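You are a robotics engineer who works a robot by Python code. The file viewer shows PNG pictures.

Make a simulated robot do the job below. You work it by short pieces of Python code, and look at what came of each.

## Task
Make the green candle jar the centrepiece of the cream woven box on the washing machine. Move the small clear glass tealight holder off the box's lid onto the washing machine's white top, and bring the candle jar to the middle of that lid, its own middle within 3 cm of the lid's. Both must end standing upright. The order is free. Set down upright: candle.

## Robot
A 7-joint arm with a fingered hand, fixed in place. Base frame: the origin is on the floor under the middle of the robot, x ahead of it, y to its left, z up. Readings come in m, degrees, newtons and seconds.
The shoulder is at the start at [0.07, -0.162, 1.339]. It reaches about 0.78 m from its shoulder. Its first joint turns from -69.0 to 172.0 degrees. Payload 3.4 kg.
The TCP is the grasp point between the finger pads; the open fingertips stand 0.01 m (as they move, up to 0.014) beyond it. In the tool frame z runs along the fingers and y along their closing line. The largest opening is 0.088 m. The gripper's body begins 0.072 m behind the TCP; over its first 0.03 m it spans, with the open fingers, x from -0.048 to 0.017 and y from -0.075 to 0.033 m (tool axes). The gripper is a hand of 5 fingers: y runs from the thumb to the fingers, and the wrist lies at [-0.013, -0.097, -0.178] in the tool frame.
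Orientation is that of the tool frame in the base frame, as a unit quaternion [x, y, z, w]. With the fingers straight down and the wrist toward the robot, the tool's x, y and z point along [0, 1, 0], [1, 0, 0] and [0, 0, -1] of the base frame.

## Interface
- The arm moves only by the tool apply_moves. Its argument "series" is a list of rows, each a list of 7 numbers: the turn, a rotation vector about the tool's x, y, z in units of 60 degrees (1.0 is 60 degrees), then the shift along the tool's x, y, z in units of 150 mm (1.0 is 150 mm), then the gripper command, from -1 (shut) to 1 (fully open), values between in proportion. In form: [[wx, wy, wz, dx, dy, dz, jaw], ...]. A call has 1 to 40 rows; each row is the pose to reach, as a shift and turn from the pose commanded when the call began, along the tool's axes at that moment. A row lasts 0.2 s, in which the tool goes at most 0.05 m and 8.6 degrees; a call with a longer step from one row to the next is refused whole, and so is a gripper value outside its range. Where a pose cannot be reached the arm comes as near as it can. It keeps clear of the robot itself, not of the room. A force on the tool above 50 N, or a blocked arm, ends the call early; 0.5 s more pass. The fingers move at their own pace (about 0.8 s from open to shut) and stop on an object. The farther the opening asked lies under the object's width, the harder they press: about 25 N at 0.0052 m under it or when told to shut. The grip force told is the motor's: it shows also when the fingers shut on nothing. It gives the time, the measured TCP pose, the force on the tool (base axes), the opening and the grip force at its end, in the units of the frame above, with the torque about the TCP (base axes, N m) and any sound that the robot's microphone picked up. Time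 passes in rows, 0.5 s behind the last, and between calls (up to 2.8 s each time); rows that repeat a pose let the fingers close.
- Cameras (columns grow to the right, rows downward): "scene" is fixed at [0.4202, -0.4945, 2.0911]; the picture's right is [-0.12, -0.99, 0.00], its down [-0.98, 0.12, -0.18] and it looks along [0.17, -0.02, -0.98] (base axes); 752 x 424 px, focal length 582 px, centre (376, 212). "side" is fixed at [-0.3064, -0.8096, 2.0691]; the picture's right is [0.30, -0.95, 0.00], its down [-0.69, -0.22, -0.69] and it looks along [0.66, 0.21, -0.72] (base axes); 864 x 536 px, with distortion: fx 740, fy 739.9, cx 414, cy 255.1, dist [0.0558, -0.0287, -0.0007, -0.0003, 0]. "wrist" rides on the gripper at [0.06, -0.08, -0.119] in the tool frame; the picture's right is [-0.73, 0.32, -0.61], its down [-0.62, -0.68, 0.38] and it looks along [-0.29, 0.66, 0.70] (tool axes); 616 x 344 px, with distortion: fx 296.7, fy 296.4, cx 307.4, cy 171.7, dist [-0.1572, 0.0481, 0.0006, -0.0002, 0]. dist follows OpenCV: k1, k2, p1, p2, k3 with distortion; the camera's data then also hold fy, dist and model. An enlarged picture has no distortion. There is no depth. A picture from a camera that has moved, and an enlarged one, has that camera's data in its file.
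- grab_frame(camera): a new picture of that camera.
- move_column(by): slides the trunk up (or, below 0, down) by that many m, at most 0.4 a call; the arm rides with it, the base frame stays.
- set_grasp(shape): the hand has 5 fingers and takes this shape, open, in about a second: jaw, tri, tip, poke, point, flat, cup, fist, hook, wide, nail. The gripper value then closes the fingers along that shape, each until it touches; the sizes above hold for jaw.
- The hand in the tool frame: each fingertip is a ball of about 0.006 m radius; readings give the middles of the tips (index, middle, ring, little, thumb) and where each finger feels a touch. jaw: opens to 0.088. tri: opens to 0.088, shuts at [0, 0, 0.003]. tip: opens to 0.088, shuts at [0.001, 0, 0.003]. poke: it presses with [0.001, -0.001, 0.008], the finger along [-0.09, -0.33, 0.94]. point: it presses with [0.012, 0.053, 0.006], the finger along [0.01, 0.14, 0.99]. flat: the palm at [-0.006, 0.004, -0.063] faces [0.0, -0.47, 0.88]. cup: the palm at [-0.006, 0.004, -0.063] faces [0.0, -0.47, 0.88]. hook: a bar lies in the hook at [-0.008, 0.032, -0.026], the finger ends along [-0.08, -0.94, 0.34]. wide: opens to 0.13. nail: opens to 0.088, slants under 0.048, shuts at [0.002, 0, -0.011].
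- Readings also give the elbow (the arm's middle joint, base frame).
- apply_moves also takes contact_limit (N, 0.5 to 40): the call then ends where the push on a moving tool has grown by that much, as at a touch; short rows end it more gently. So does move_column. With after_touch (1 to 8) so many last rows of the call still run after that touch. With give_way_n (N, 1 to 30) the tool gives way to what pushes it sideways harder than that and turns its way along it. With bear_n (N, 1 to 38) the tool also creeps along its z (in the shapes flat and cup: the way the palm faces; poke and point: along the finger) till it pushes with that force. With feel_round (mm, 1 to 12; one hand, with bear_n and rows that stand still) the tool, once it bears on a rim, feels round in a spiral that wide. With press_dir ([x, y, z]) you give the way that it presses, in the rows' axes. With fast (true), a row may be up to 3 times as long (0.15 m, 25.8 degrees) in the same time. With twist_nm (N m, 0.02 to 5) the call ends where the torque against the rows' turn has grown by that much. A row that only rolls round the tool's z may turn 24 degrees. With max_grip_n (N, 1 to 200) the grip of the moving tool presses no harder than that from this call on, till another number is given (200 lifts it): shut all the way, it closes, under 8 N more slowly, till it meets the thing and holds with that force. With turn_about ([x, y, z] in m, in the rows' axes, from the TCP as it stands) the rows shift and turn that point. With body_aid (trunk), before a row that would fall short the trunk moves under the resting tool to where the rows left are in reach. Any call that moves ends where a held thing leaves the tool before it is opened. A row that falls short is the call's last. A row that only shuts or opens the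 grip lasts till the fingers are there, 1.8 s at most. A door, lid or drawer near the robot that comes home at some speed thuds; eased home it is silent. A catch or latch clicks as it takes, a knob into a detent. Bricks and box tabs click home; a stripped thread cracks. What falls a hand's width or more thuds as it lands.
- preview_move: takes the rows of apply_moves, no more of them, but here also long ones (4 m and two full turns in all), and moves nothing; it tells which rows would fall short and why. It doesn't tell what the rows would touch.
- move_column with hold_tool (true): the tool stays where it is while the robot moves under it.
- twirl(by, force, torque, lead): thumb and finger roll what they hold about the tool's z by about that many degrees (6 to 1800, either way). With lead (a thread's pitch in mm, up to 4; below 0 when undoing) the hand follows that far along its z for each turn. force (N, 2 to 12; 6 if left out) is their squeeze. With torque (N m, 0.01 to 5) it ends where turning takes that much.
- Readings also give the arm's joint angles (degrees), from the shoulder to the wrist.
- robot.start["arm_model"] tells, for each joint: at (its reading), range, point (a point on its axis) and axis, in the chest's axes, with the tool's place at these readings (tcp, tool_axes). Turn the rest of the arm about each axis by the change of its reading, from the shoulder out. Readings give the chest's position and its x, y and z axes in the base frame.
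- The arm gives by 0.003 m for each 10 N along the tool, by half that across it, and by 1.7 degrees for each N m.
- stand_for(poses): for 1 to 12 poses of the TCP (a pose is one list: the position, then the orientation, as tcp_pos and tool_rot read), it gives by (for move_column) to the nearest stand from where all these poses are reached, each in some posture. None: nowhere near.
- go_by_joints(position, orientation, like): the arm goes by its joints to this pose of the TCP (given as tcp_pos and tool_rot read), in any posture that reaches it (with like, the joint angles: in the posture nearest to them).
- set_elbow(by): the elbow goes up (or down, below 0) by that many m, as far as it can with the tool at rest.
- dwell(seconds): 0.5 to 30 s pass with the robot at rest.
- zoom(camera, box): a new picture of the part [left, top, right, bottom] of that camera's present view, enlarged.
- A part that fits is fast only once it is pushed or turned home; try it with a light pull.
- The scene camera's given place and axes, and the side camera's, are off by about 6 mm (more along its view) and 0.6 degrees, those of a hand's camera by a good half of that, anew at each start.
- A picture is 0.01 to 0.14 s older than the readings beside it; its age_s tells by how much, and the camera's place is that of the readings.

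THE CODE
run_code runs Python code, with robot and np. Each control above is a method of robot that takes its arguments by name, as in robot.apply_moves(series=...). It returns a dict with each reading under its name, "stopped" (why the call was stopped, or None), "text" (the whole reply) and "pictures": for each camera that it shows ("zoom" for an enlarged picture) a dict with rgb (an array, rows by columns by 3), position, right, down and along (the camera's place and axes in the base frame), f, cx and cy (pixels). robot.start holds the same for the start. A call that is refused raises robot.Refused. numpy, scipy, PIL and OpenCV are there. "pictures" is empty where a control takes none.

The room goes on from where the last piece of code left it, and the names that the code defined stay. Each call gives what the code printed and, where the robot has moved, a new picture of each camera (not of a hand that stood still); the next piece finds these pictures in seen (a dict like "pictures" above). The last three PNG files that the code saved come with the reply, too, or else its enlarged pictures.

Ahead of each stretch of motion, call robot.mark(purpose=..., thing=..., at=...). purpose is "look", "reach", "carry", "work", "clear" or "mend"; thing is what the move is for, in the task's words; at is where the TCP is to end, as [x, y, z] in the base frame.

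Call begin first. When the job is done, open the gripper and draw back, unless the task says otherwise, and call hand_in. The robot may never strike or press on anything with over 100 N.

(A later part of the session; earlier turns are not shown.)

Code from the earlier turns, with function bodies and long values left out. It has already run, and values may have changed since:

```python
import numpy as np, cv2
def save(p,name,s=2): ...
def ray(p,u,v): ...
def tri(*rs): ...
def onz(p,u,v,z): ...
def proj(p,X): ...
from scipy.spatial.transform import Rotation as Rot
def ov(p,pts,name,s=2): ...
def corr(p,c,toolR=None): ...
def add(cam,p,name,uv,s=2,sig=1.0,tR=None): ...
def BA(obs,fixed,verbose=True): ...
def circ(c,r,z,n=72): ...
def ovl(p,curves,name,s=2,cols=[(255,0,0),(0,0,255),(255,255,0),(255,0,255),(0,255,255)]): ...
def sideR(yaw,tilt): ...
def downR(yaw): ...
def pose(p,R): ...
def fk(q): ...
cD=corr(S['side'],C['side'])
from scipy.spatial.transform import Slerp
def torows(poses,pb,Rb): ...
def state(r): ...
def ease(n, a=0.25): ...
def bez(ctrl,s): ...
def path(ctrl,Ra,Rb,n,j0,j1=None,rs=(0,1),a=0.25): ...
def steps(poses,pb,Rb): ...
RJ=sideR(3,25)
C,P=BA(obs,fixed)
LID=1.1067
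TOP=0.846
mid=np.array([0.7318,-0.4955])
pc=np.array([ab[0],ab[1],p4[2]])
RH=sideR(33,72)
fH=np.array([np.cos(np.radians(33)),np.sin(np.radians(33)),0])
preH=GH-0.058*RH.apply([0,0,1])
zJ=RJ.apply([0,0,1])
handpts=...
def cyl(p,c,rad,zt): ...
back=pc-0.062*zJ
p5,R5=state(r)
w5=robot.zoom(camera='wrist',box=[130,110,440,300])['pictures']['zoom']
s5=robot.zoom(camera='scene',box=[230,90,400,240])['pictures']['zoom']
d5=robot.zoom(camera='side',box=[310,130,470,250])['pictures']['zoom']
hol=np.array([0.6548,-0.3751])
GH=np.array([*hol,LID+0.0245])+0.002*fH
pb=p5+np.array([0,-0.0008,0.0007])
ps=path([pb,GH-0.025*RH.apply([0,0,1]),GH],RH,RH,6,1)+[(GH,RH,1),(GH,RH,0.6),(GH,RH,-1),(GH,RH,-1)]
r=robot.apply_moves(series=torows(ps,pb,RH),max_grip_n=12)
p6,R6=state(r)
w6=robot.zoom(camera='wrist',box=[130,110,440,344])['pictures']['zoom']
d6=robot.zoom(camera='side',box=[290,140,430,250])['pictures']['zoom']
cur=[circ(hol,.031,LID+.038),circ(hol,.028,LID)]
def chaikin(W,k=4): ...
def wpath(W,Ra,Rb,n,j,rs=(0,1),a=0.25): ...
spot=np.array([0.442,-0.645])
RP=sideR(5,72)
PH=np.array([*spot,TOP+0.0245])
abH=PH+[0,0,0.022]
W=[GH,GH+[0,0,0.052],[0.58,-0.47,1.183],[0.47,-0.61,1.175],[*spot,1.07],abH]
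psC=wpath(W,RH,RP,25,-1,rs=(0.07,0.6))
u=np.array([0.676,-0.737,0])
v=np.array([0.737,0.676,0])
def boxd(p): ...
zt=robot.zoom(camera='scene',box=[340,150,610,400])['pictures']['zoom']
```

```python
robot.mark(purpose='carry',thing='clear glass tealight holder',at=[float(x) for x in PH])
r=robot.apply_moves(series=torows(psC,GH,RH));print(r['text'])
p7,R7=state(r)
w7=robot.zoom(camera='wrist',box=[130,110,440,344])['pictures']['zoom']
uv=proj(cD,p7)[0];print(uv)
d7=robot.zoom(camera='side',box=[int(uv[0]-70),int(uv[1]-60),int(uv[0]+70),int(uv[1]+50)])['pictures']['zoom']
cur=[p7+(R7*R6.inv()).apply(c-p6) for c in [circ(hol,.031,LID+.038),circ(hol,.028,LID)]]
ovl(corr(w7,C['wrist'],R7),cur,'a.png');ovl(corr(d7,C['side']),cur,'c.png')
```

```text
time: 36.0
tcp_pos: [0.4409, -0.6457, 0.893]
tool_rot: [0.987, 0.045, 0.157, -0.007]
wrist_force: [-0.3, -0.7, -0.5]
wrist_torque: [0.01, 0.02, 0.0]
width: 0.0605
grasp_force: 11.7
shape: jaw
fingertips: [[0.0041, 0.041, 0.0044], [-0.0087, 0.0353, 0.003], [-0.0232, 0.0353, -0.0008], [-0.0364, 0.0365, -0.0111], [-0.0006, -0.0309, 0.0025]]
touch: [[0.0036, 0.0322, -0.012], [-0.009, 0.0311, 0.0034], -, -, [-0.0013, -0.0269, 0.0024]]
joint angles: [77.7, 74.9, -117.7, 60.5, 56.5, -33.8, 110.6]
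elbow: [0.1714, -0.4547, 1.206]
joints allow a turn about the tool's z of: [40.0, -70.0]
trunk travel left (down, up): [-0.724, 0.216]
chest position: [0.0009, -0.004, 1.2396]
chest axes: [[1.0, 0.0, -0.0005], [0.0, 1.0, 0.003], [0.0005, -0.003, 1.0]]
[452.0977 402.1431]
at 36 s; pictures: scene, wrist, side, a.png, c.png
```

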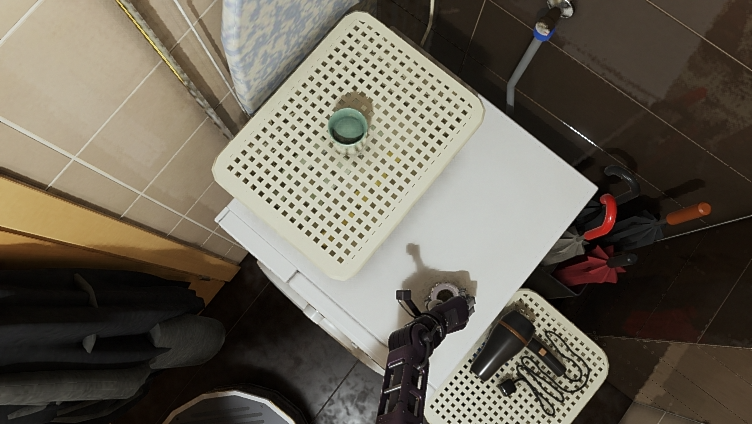

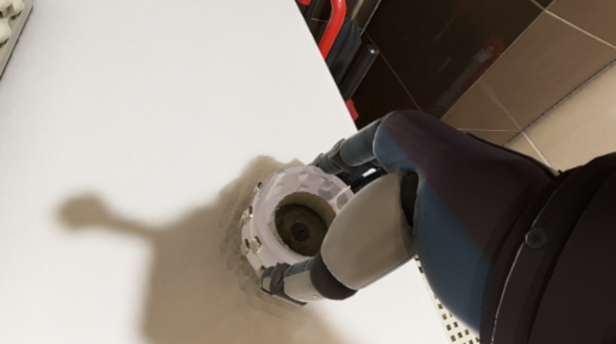

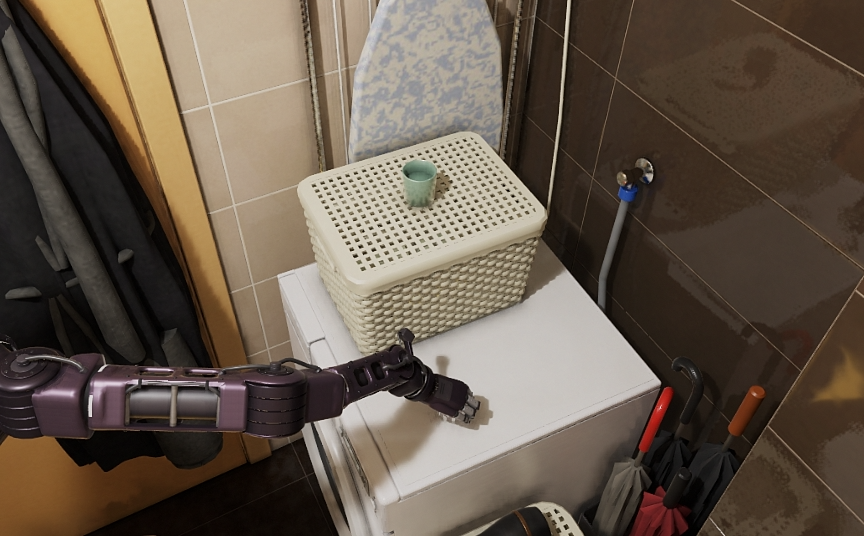

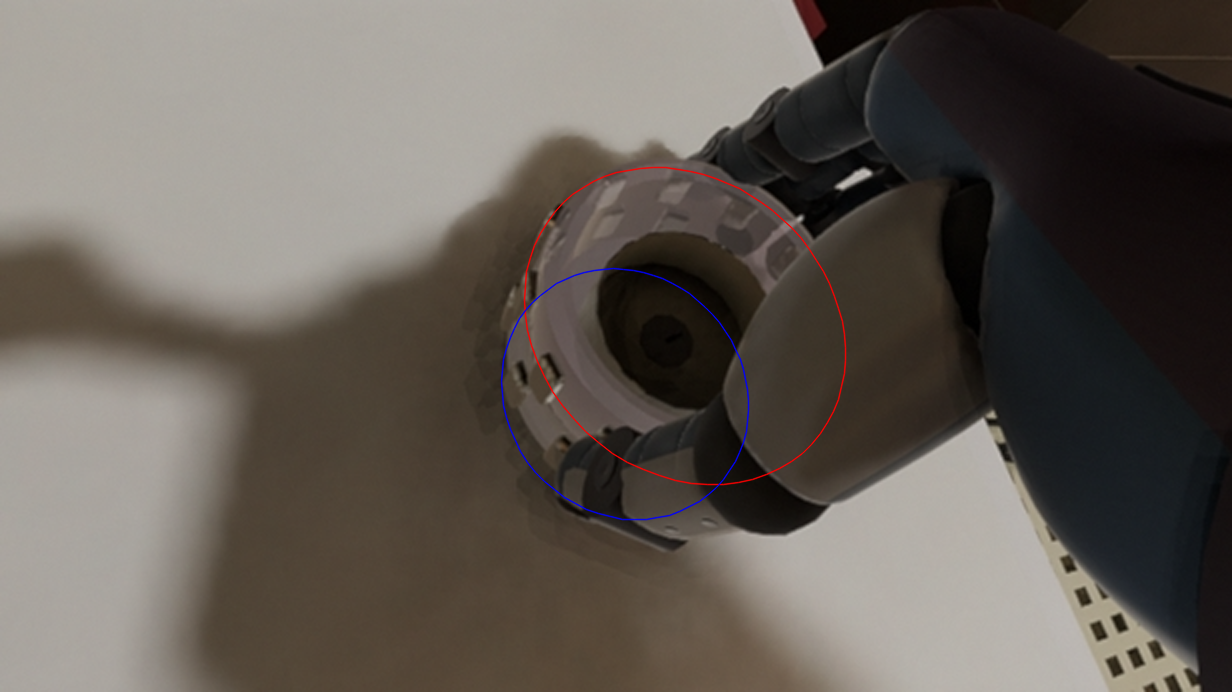

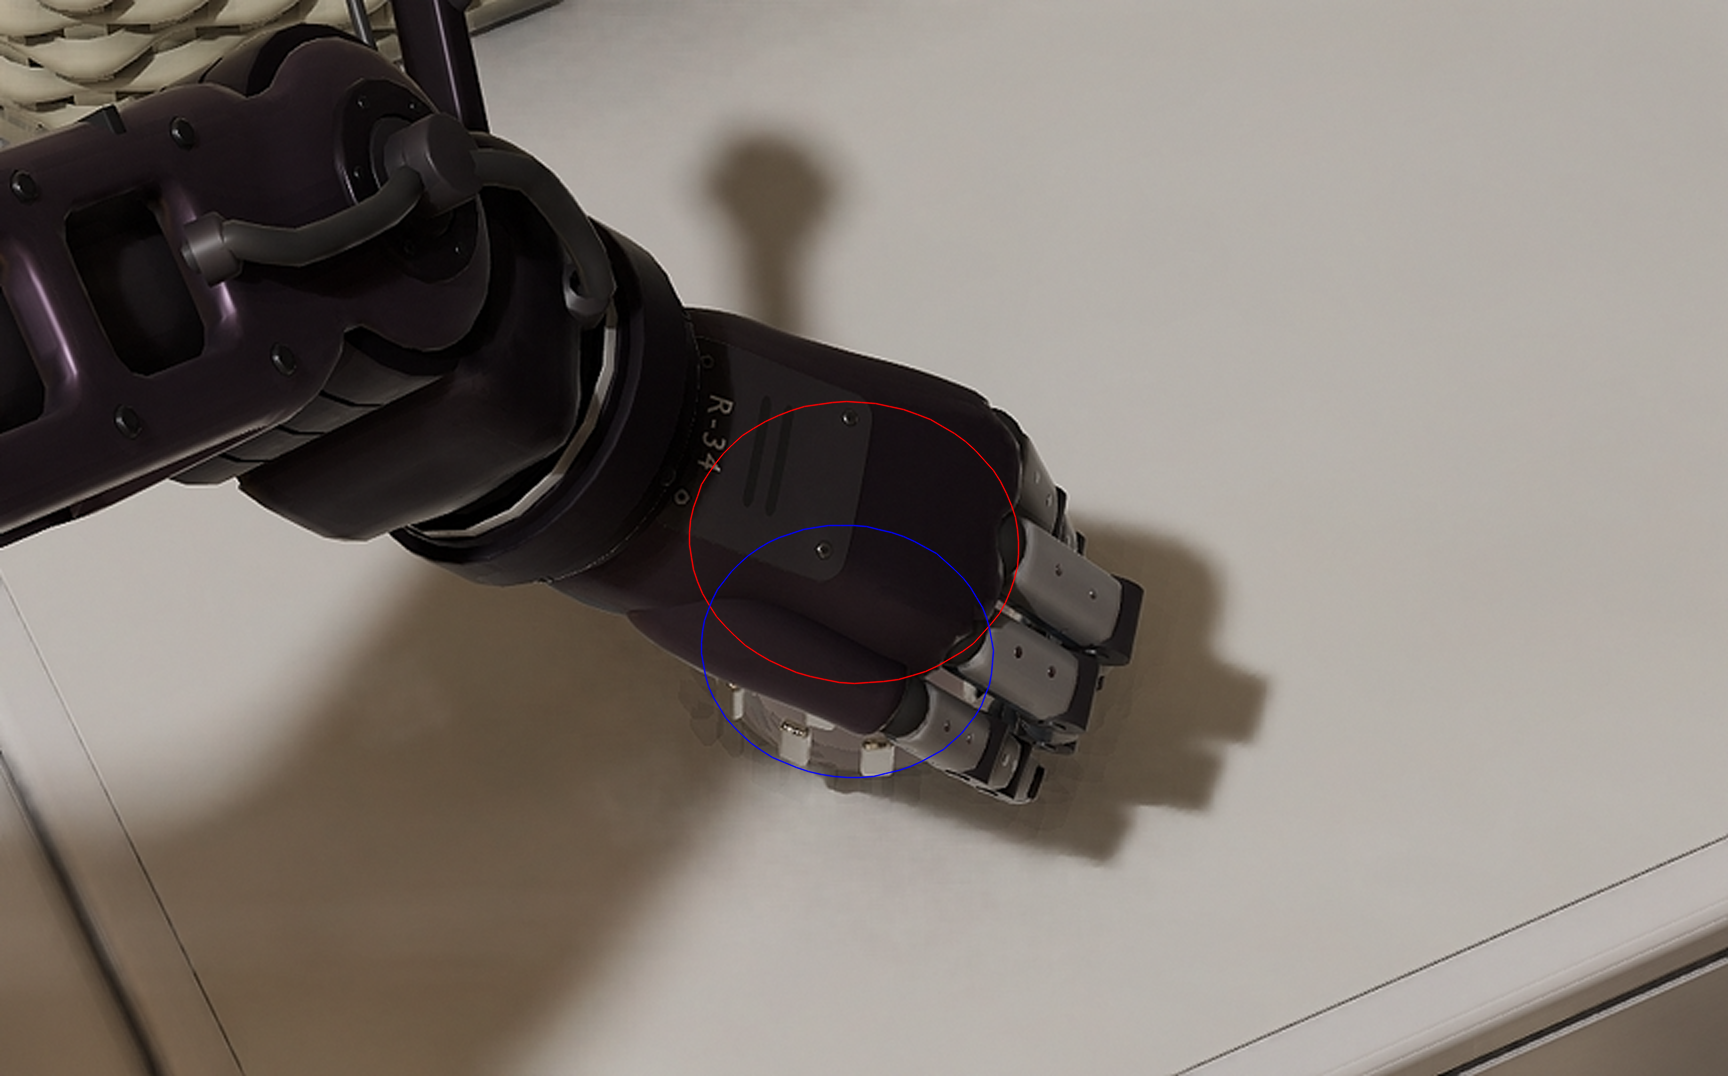

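```python
ds=[0.004,0.008,0.0115,0.0145,0.017,0.019,0.021,0.023,0.025,0.027,0.029,0.031,0.033]
ps=[(abH-[0,0,d],RP,-1) for d in ds]
r=robot.apply_moves(series=torows(ps,abH,RP),contact_limit=2.5);print(r['text'])
p8,R8=state(r)
```

```text
time: 38.2
tcp_pos: [0.44, -0.6473, 0.8738]
tool_rot: [0.987, 0.044, 0.156, -0.008]
wrist_force: [-0.5, 0.2, 0.0]
wrist_torque: [-0.02, 0.0, -0.02]
width: 0.0601
grasp_force: 12.0
shape: jaw
fingertips: [[0.0041, 0.041, 0.0044], [-0.0082, 0.0353, 0.0041], [-0.0232, 0.0353, -0.0008], [-0.0364, 0.0365, -0.0111], [-0.0006, -0.0309, 0.0025]]
touch: [[0.0048, 0.0325, -0.0115], [-0.0089, 0.0326, 0.0047], -, -, [-0.0013, -0.0271, 0.0015]]
joint angles: [73.5, 72.4, -117.7, 56.9, 56.9, -30.7, 112.8]
elbow: [0.179, -0.4474, 1.1941]
joints allow a turn about the tool's z of: [40.0, -70.0]
trunk travel left (down, up): [-0.726, 0.214]
chest position: [0.0006, -0.0038, 1.2396]
chest axes: [[1.0, 0.0, -0.0002], [0.0, 1.0, 0.0028], [0.0002, -0.0028, 1.0]]
stopped in row 9: the force on the tool changed by as much as was asked; the commanded pose now lies on the row's line, as far along as the tool got
at 38 s; pictures: scene, wrist, side
```

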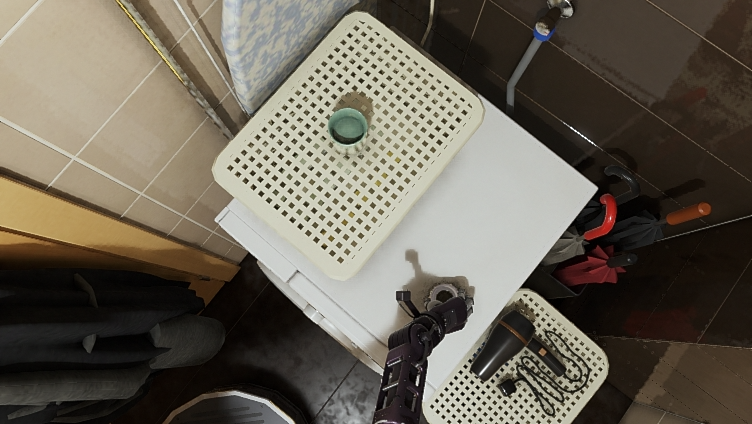

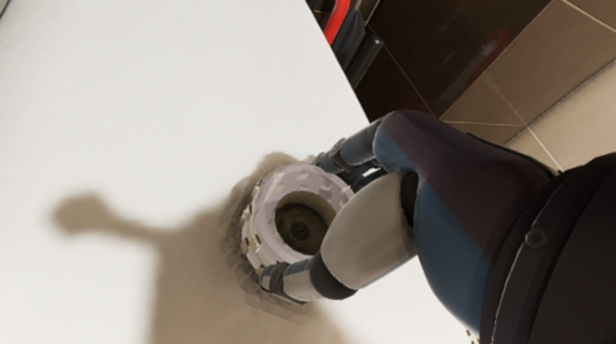

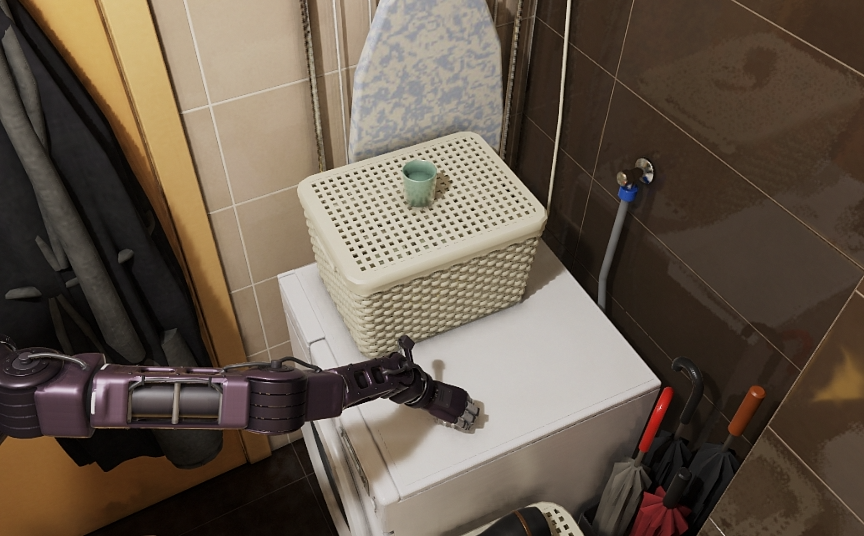

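```python
pc=np.array([*spot,p8[2]]);zP=RP.apply([0,0,1])
end=np.array([0.35,-0.615,1.02])
ps=[(pc,RP,0.65),(pc,RP,1)]+wpath([pc,pc-0.085*zP,end],RP,RP,10,1)
robot.mark(purpose='clear',thing='clear glass tealight holder',at=[float(x) for x in end])
r=robot.apply_moves(series=torows(ps,pc,RP));print(r['text'])
f1=robot.zoom(camera='scene',box=[190,0,510,300])['pictures']['zoom']
f2=robot.zoom(camera='side',box=[330,130,560,460])['pictures']['zoom']
f3=robot.zoom(camera='scene',box=[395,255,505,335])['pictures']['zoom']
ovl(corr(f1,C['scene']),[circ(mid,.0328,1.178),circ(mid,.028,LID)],'a.png');save(f2,'b.png');save(f3,'c.png',1)
```

```text
time: 47.1
tcp_pos: [0.3473, -0.6162, 1.0199]
tool_rot: [0.987, 0.044, 0.156, -0.007]
wrist_force: [-0.3, -0.3, 0.7]
wrist_torque: [0.01, 0.0, -0.01]
width: 0.083
grasp_force: 0.0
shape: jaw
fingertips: [[0.005, 0.0489, 0.0014], [-0.0095, 0.0503, 0.0043], [-0.0227, 0.0496, 0.0011], [-0.0347, 0.0456, -0.0148], [0.0003, -0.0499, 0.0015]]
joint angles: [91.9, 104.4, -101.7, 98.3, 49.7, -61.3, 98.2]
elbow: [0.0202, -0.4696, 1.2321]
joints allow a turn about the tool's z of: [30.0, -40.0]
trunk travel left (down, up): [-0.726, 0.214]
chest position: [-0.0003, -0.0029, 1.2383]
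chest axes: [[1.0, 0.0, 0.0002], [0.0, 1.0, 0.0028], [-0.0002, -0.0028, 1.0]]
at 47 s; pictures: scene, wrist, side, a.png, b.png, c.png
```

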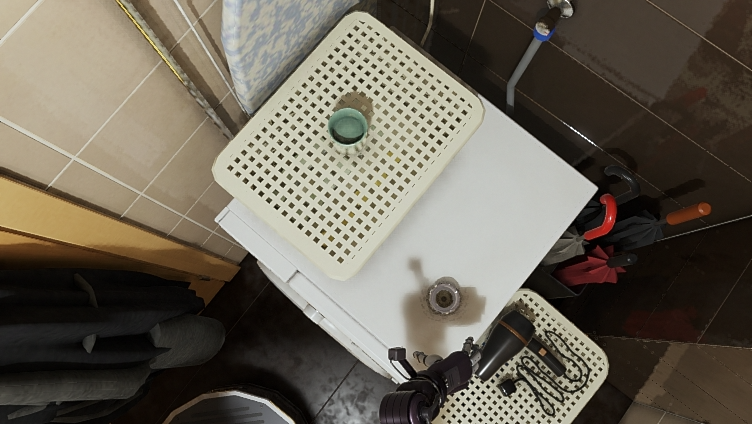

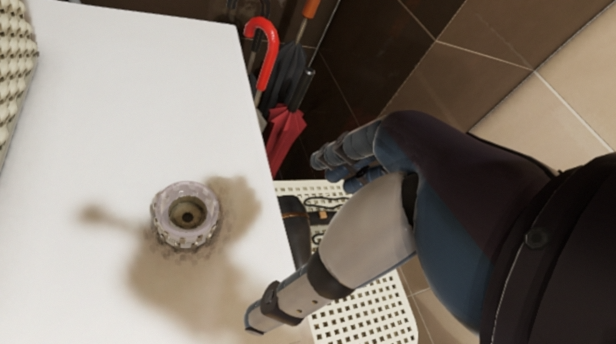

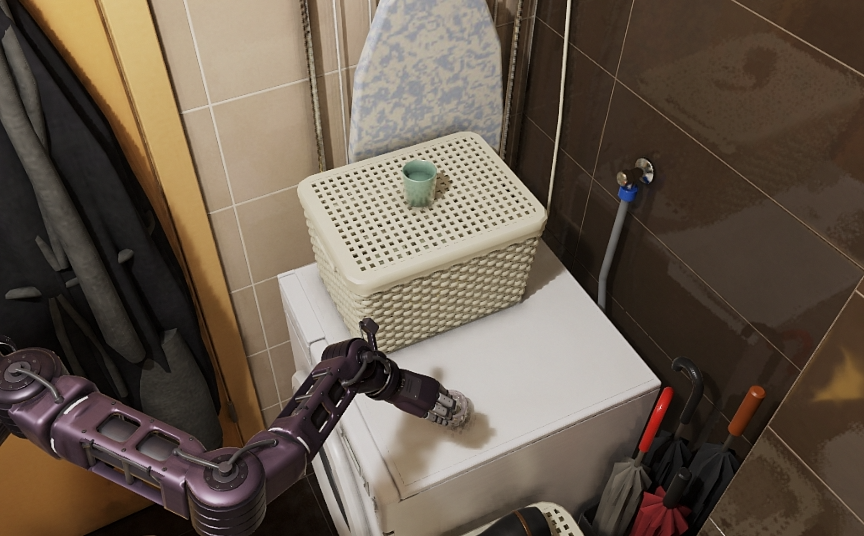

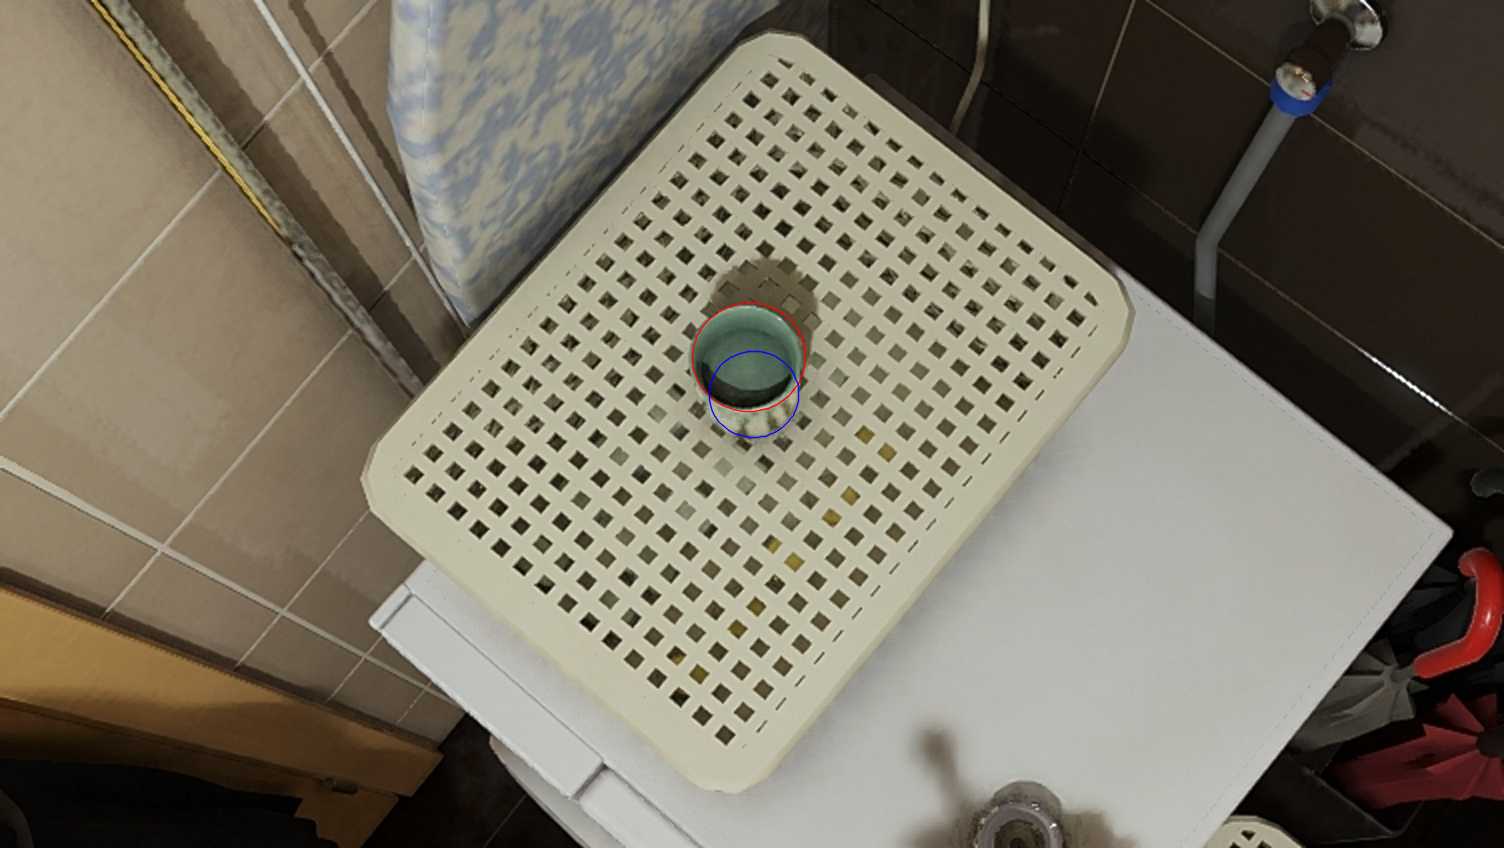

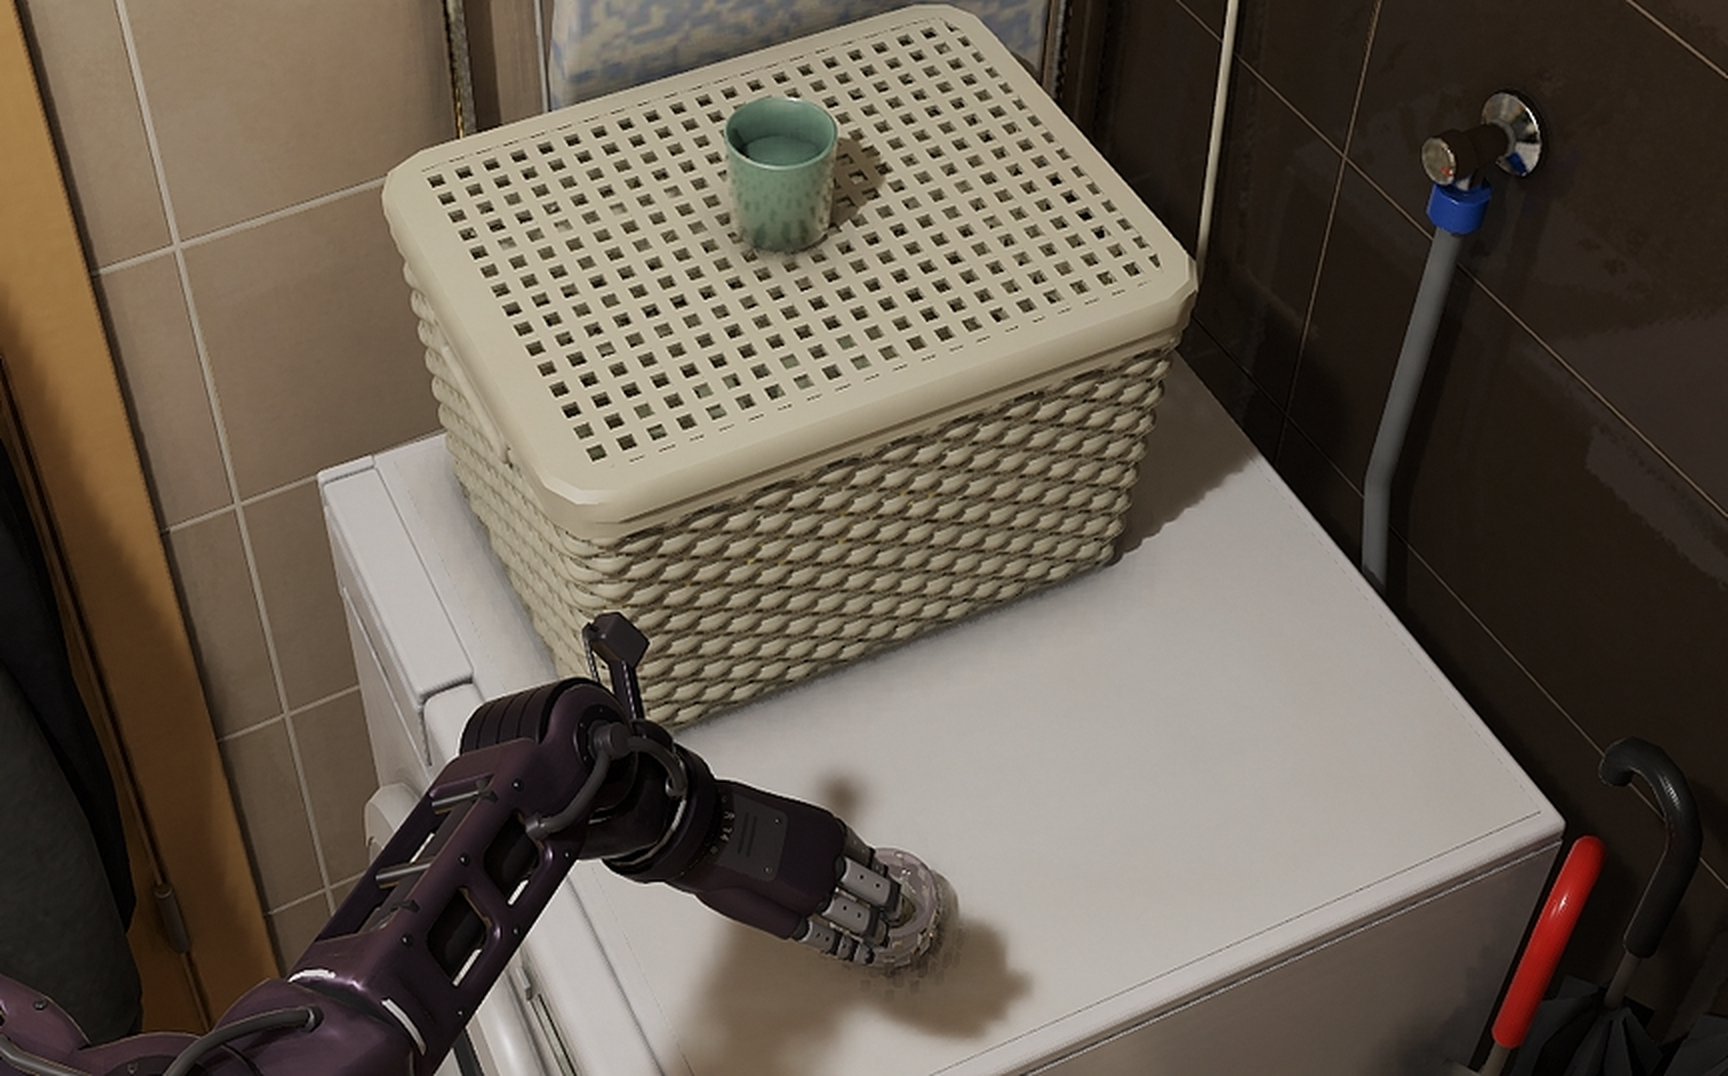

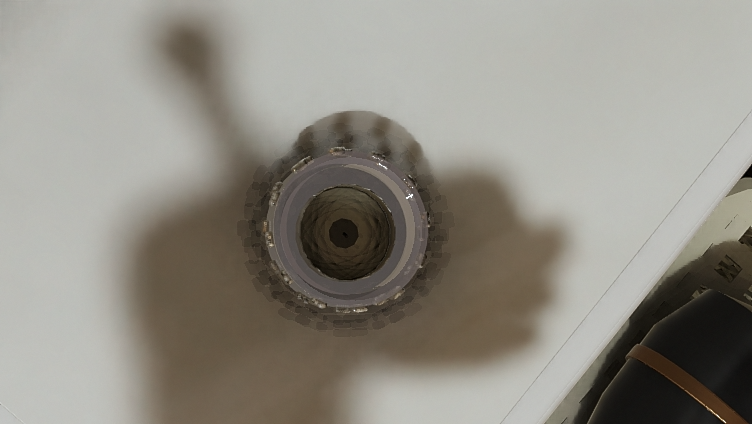

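Request:
hand_in()

```text
Handed in.
```

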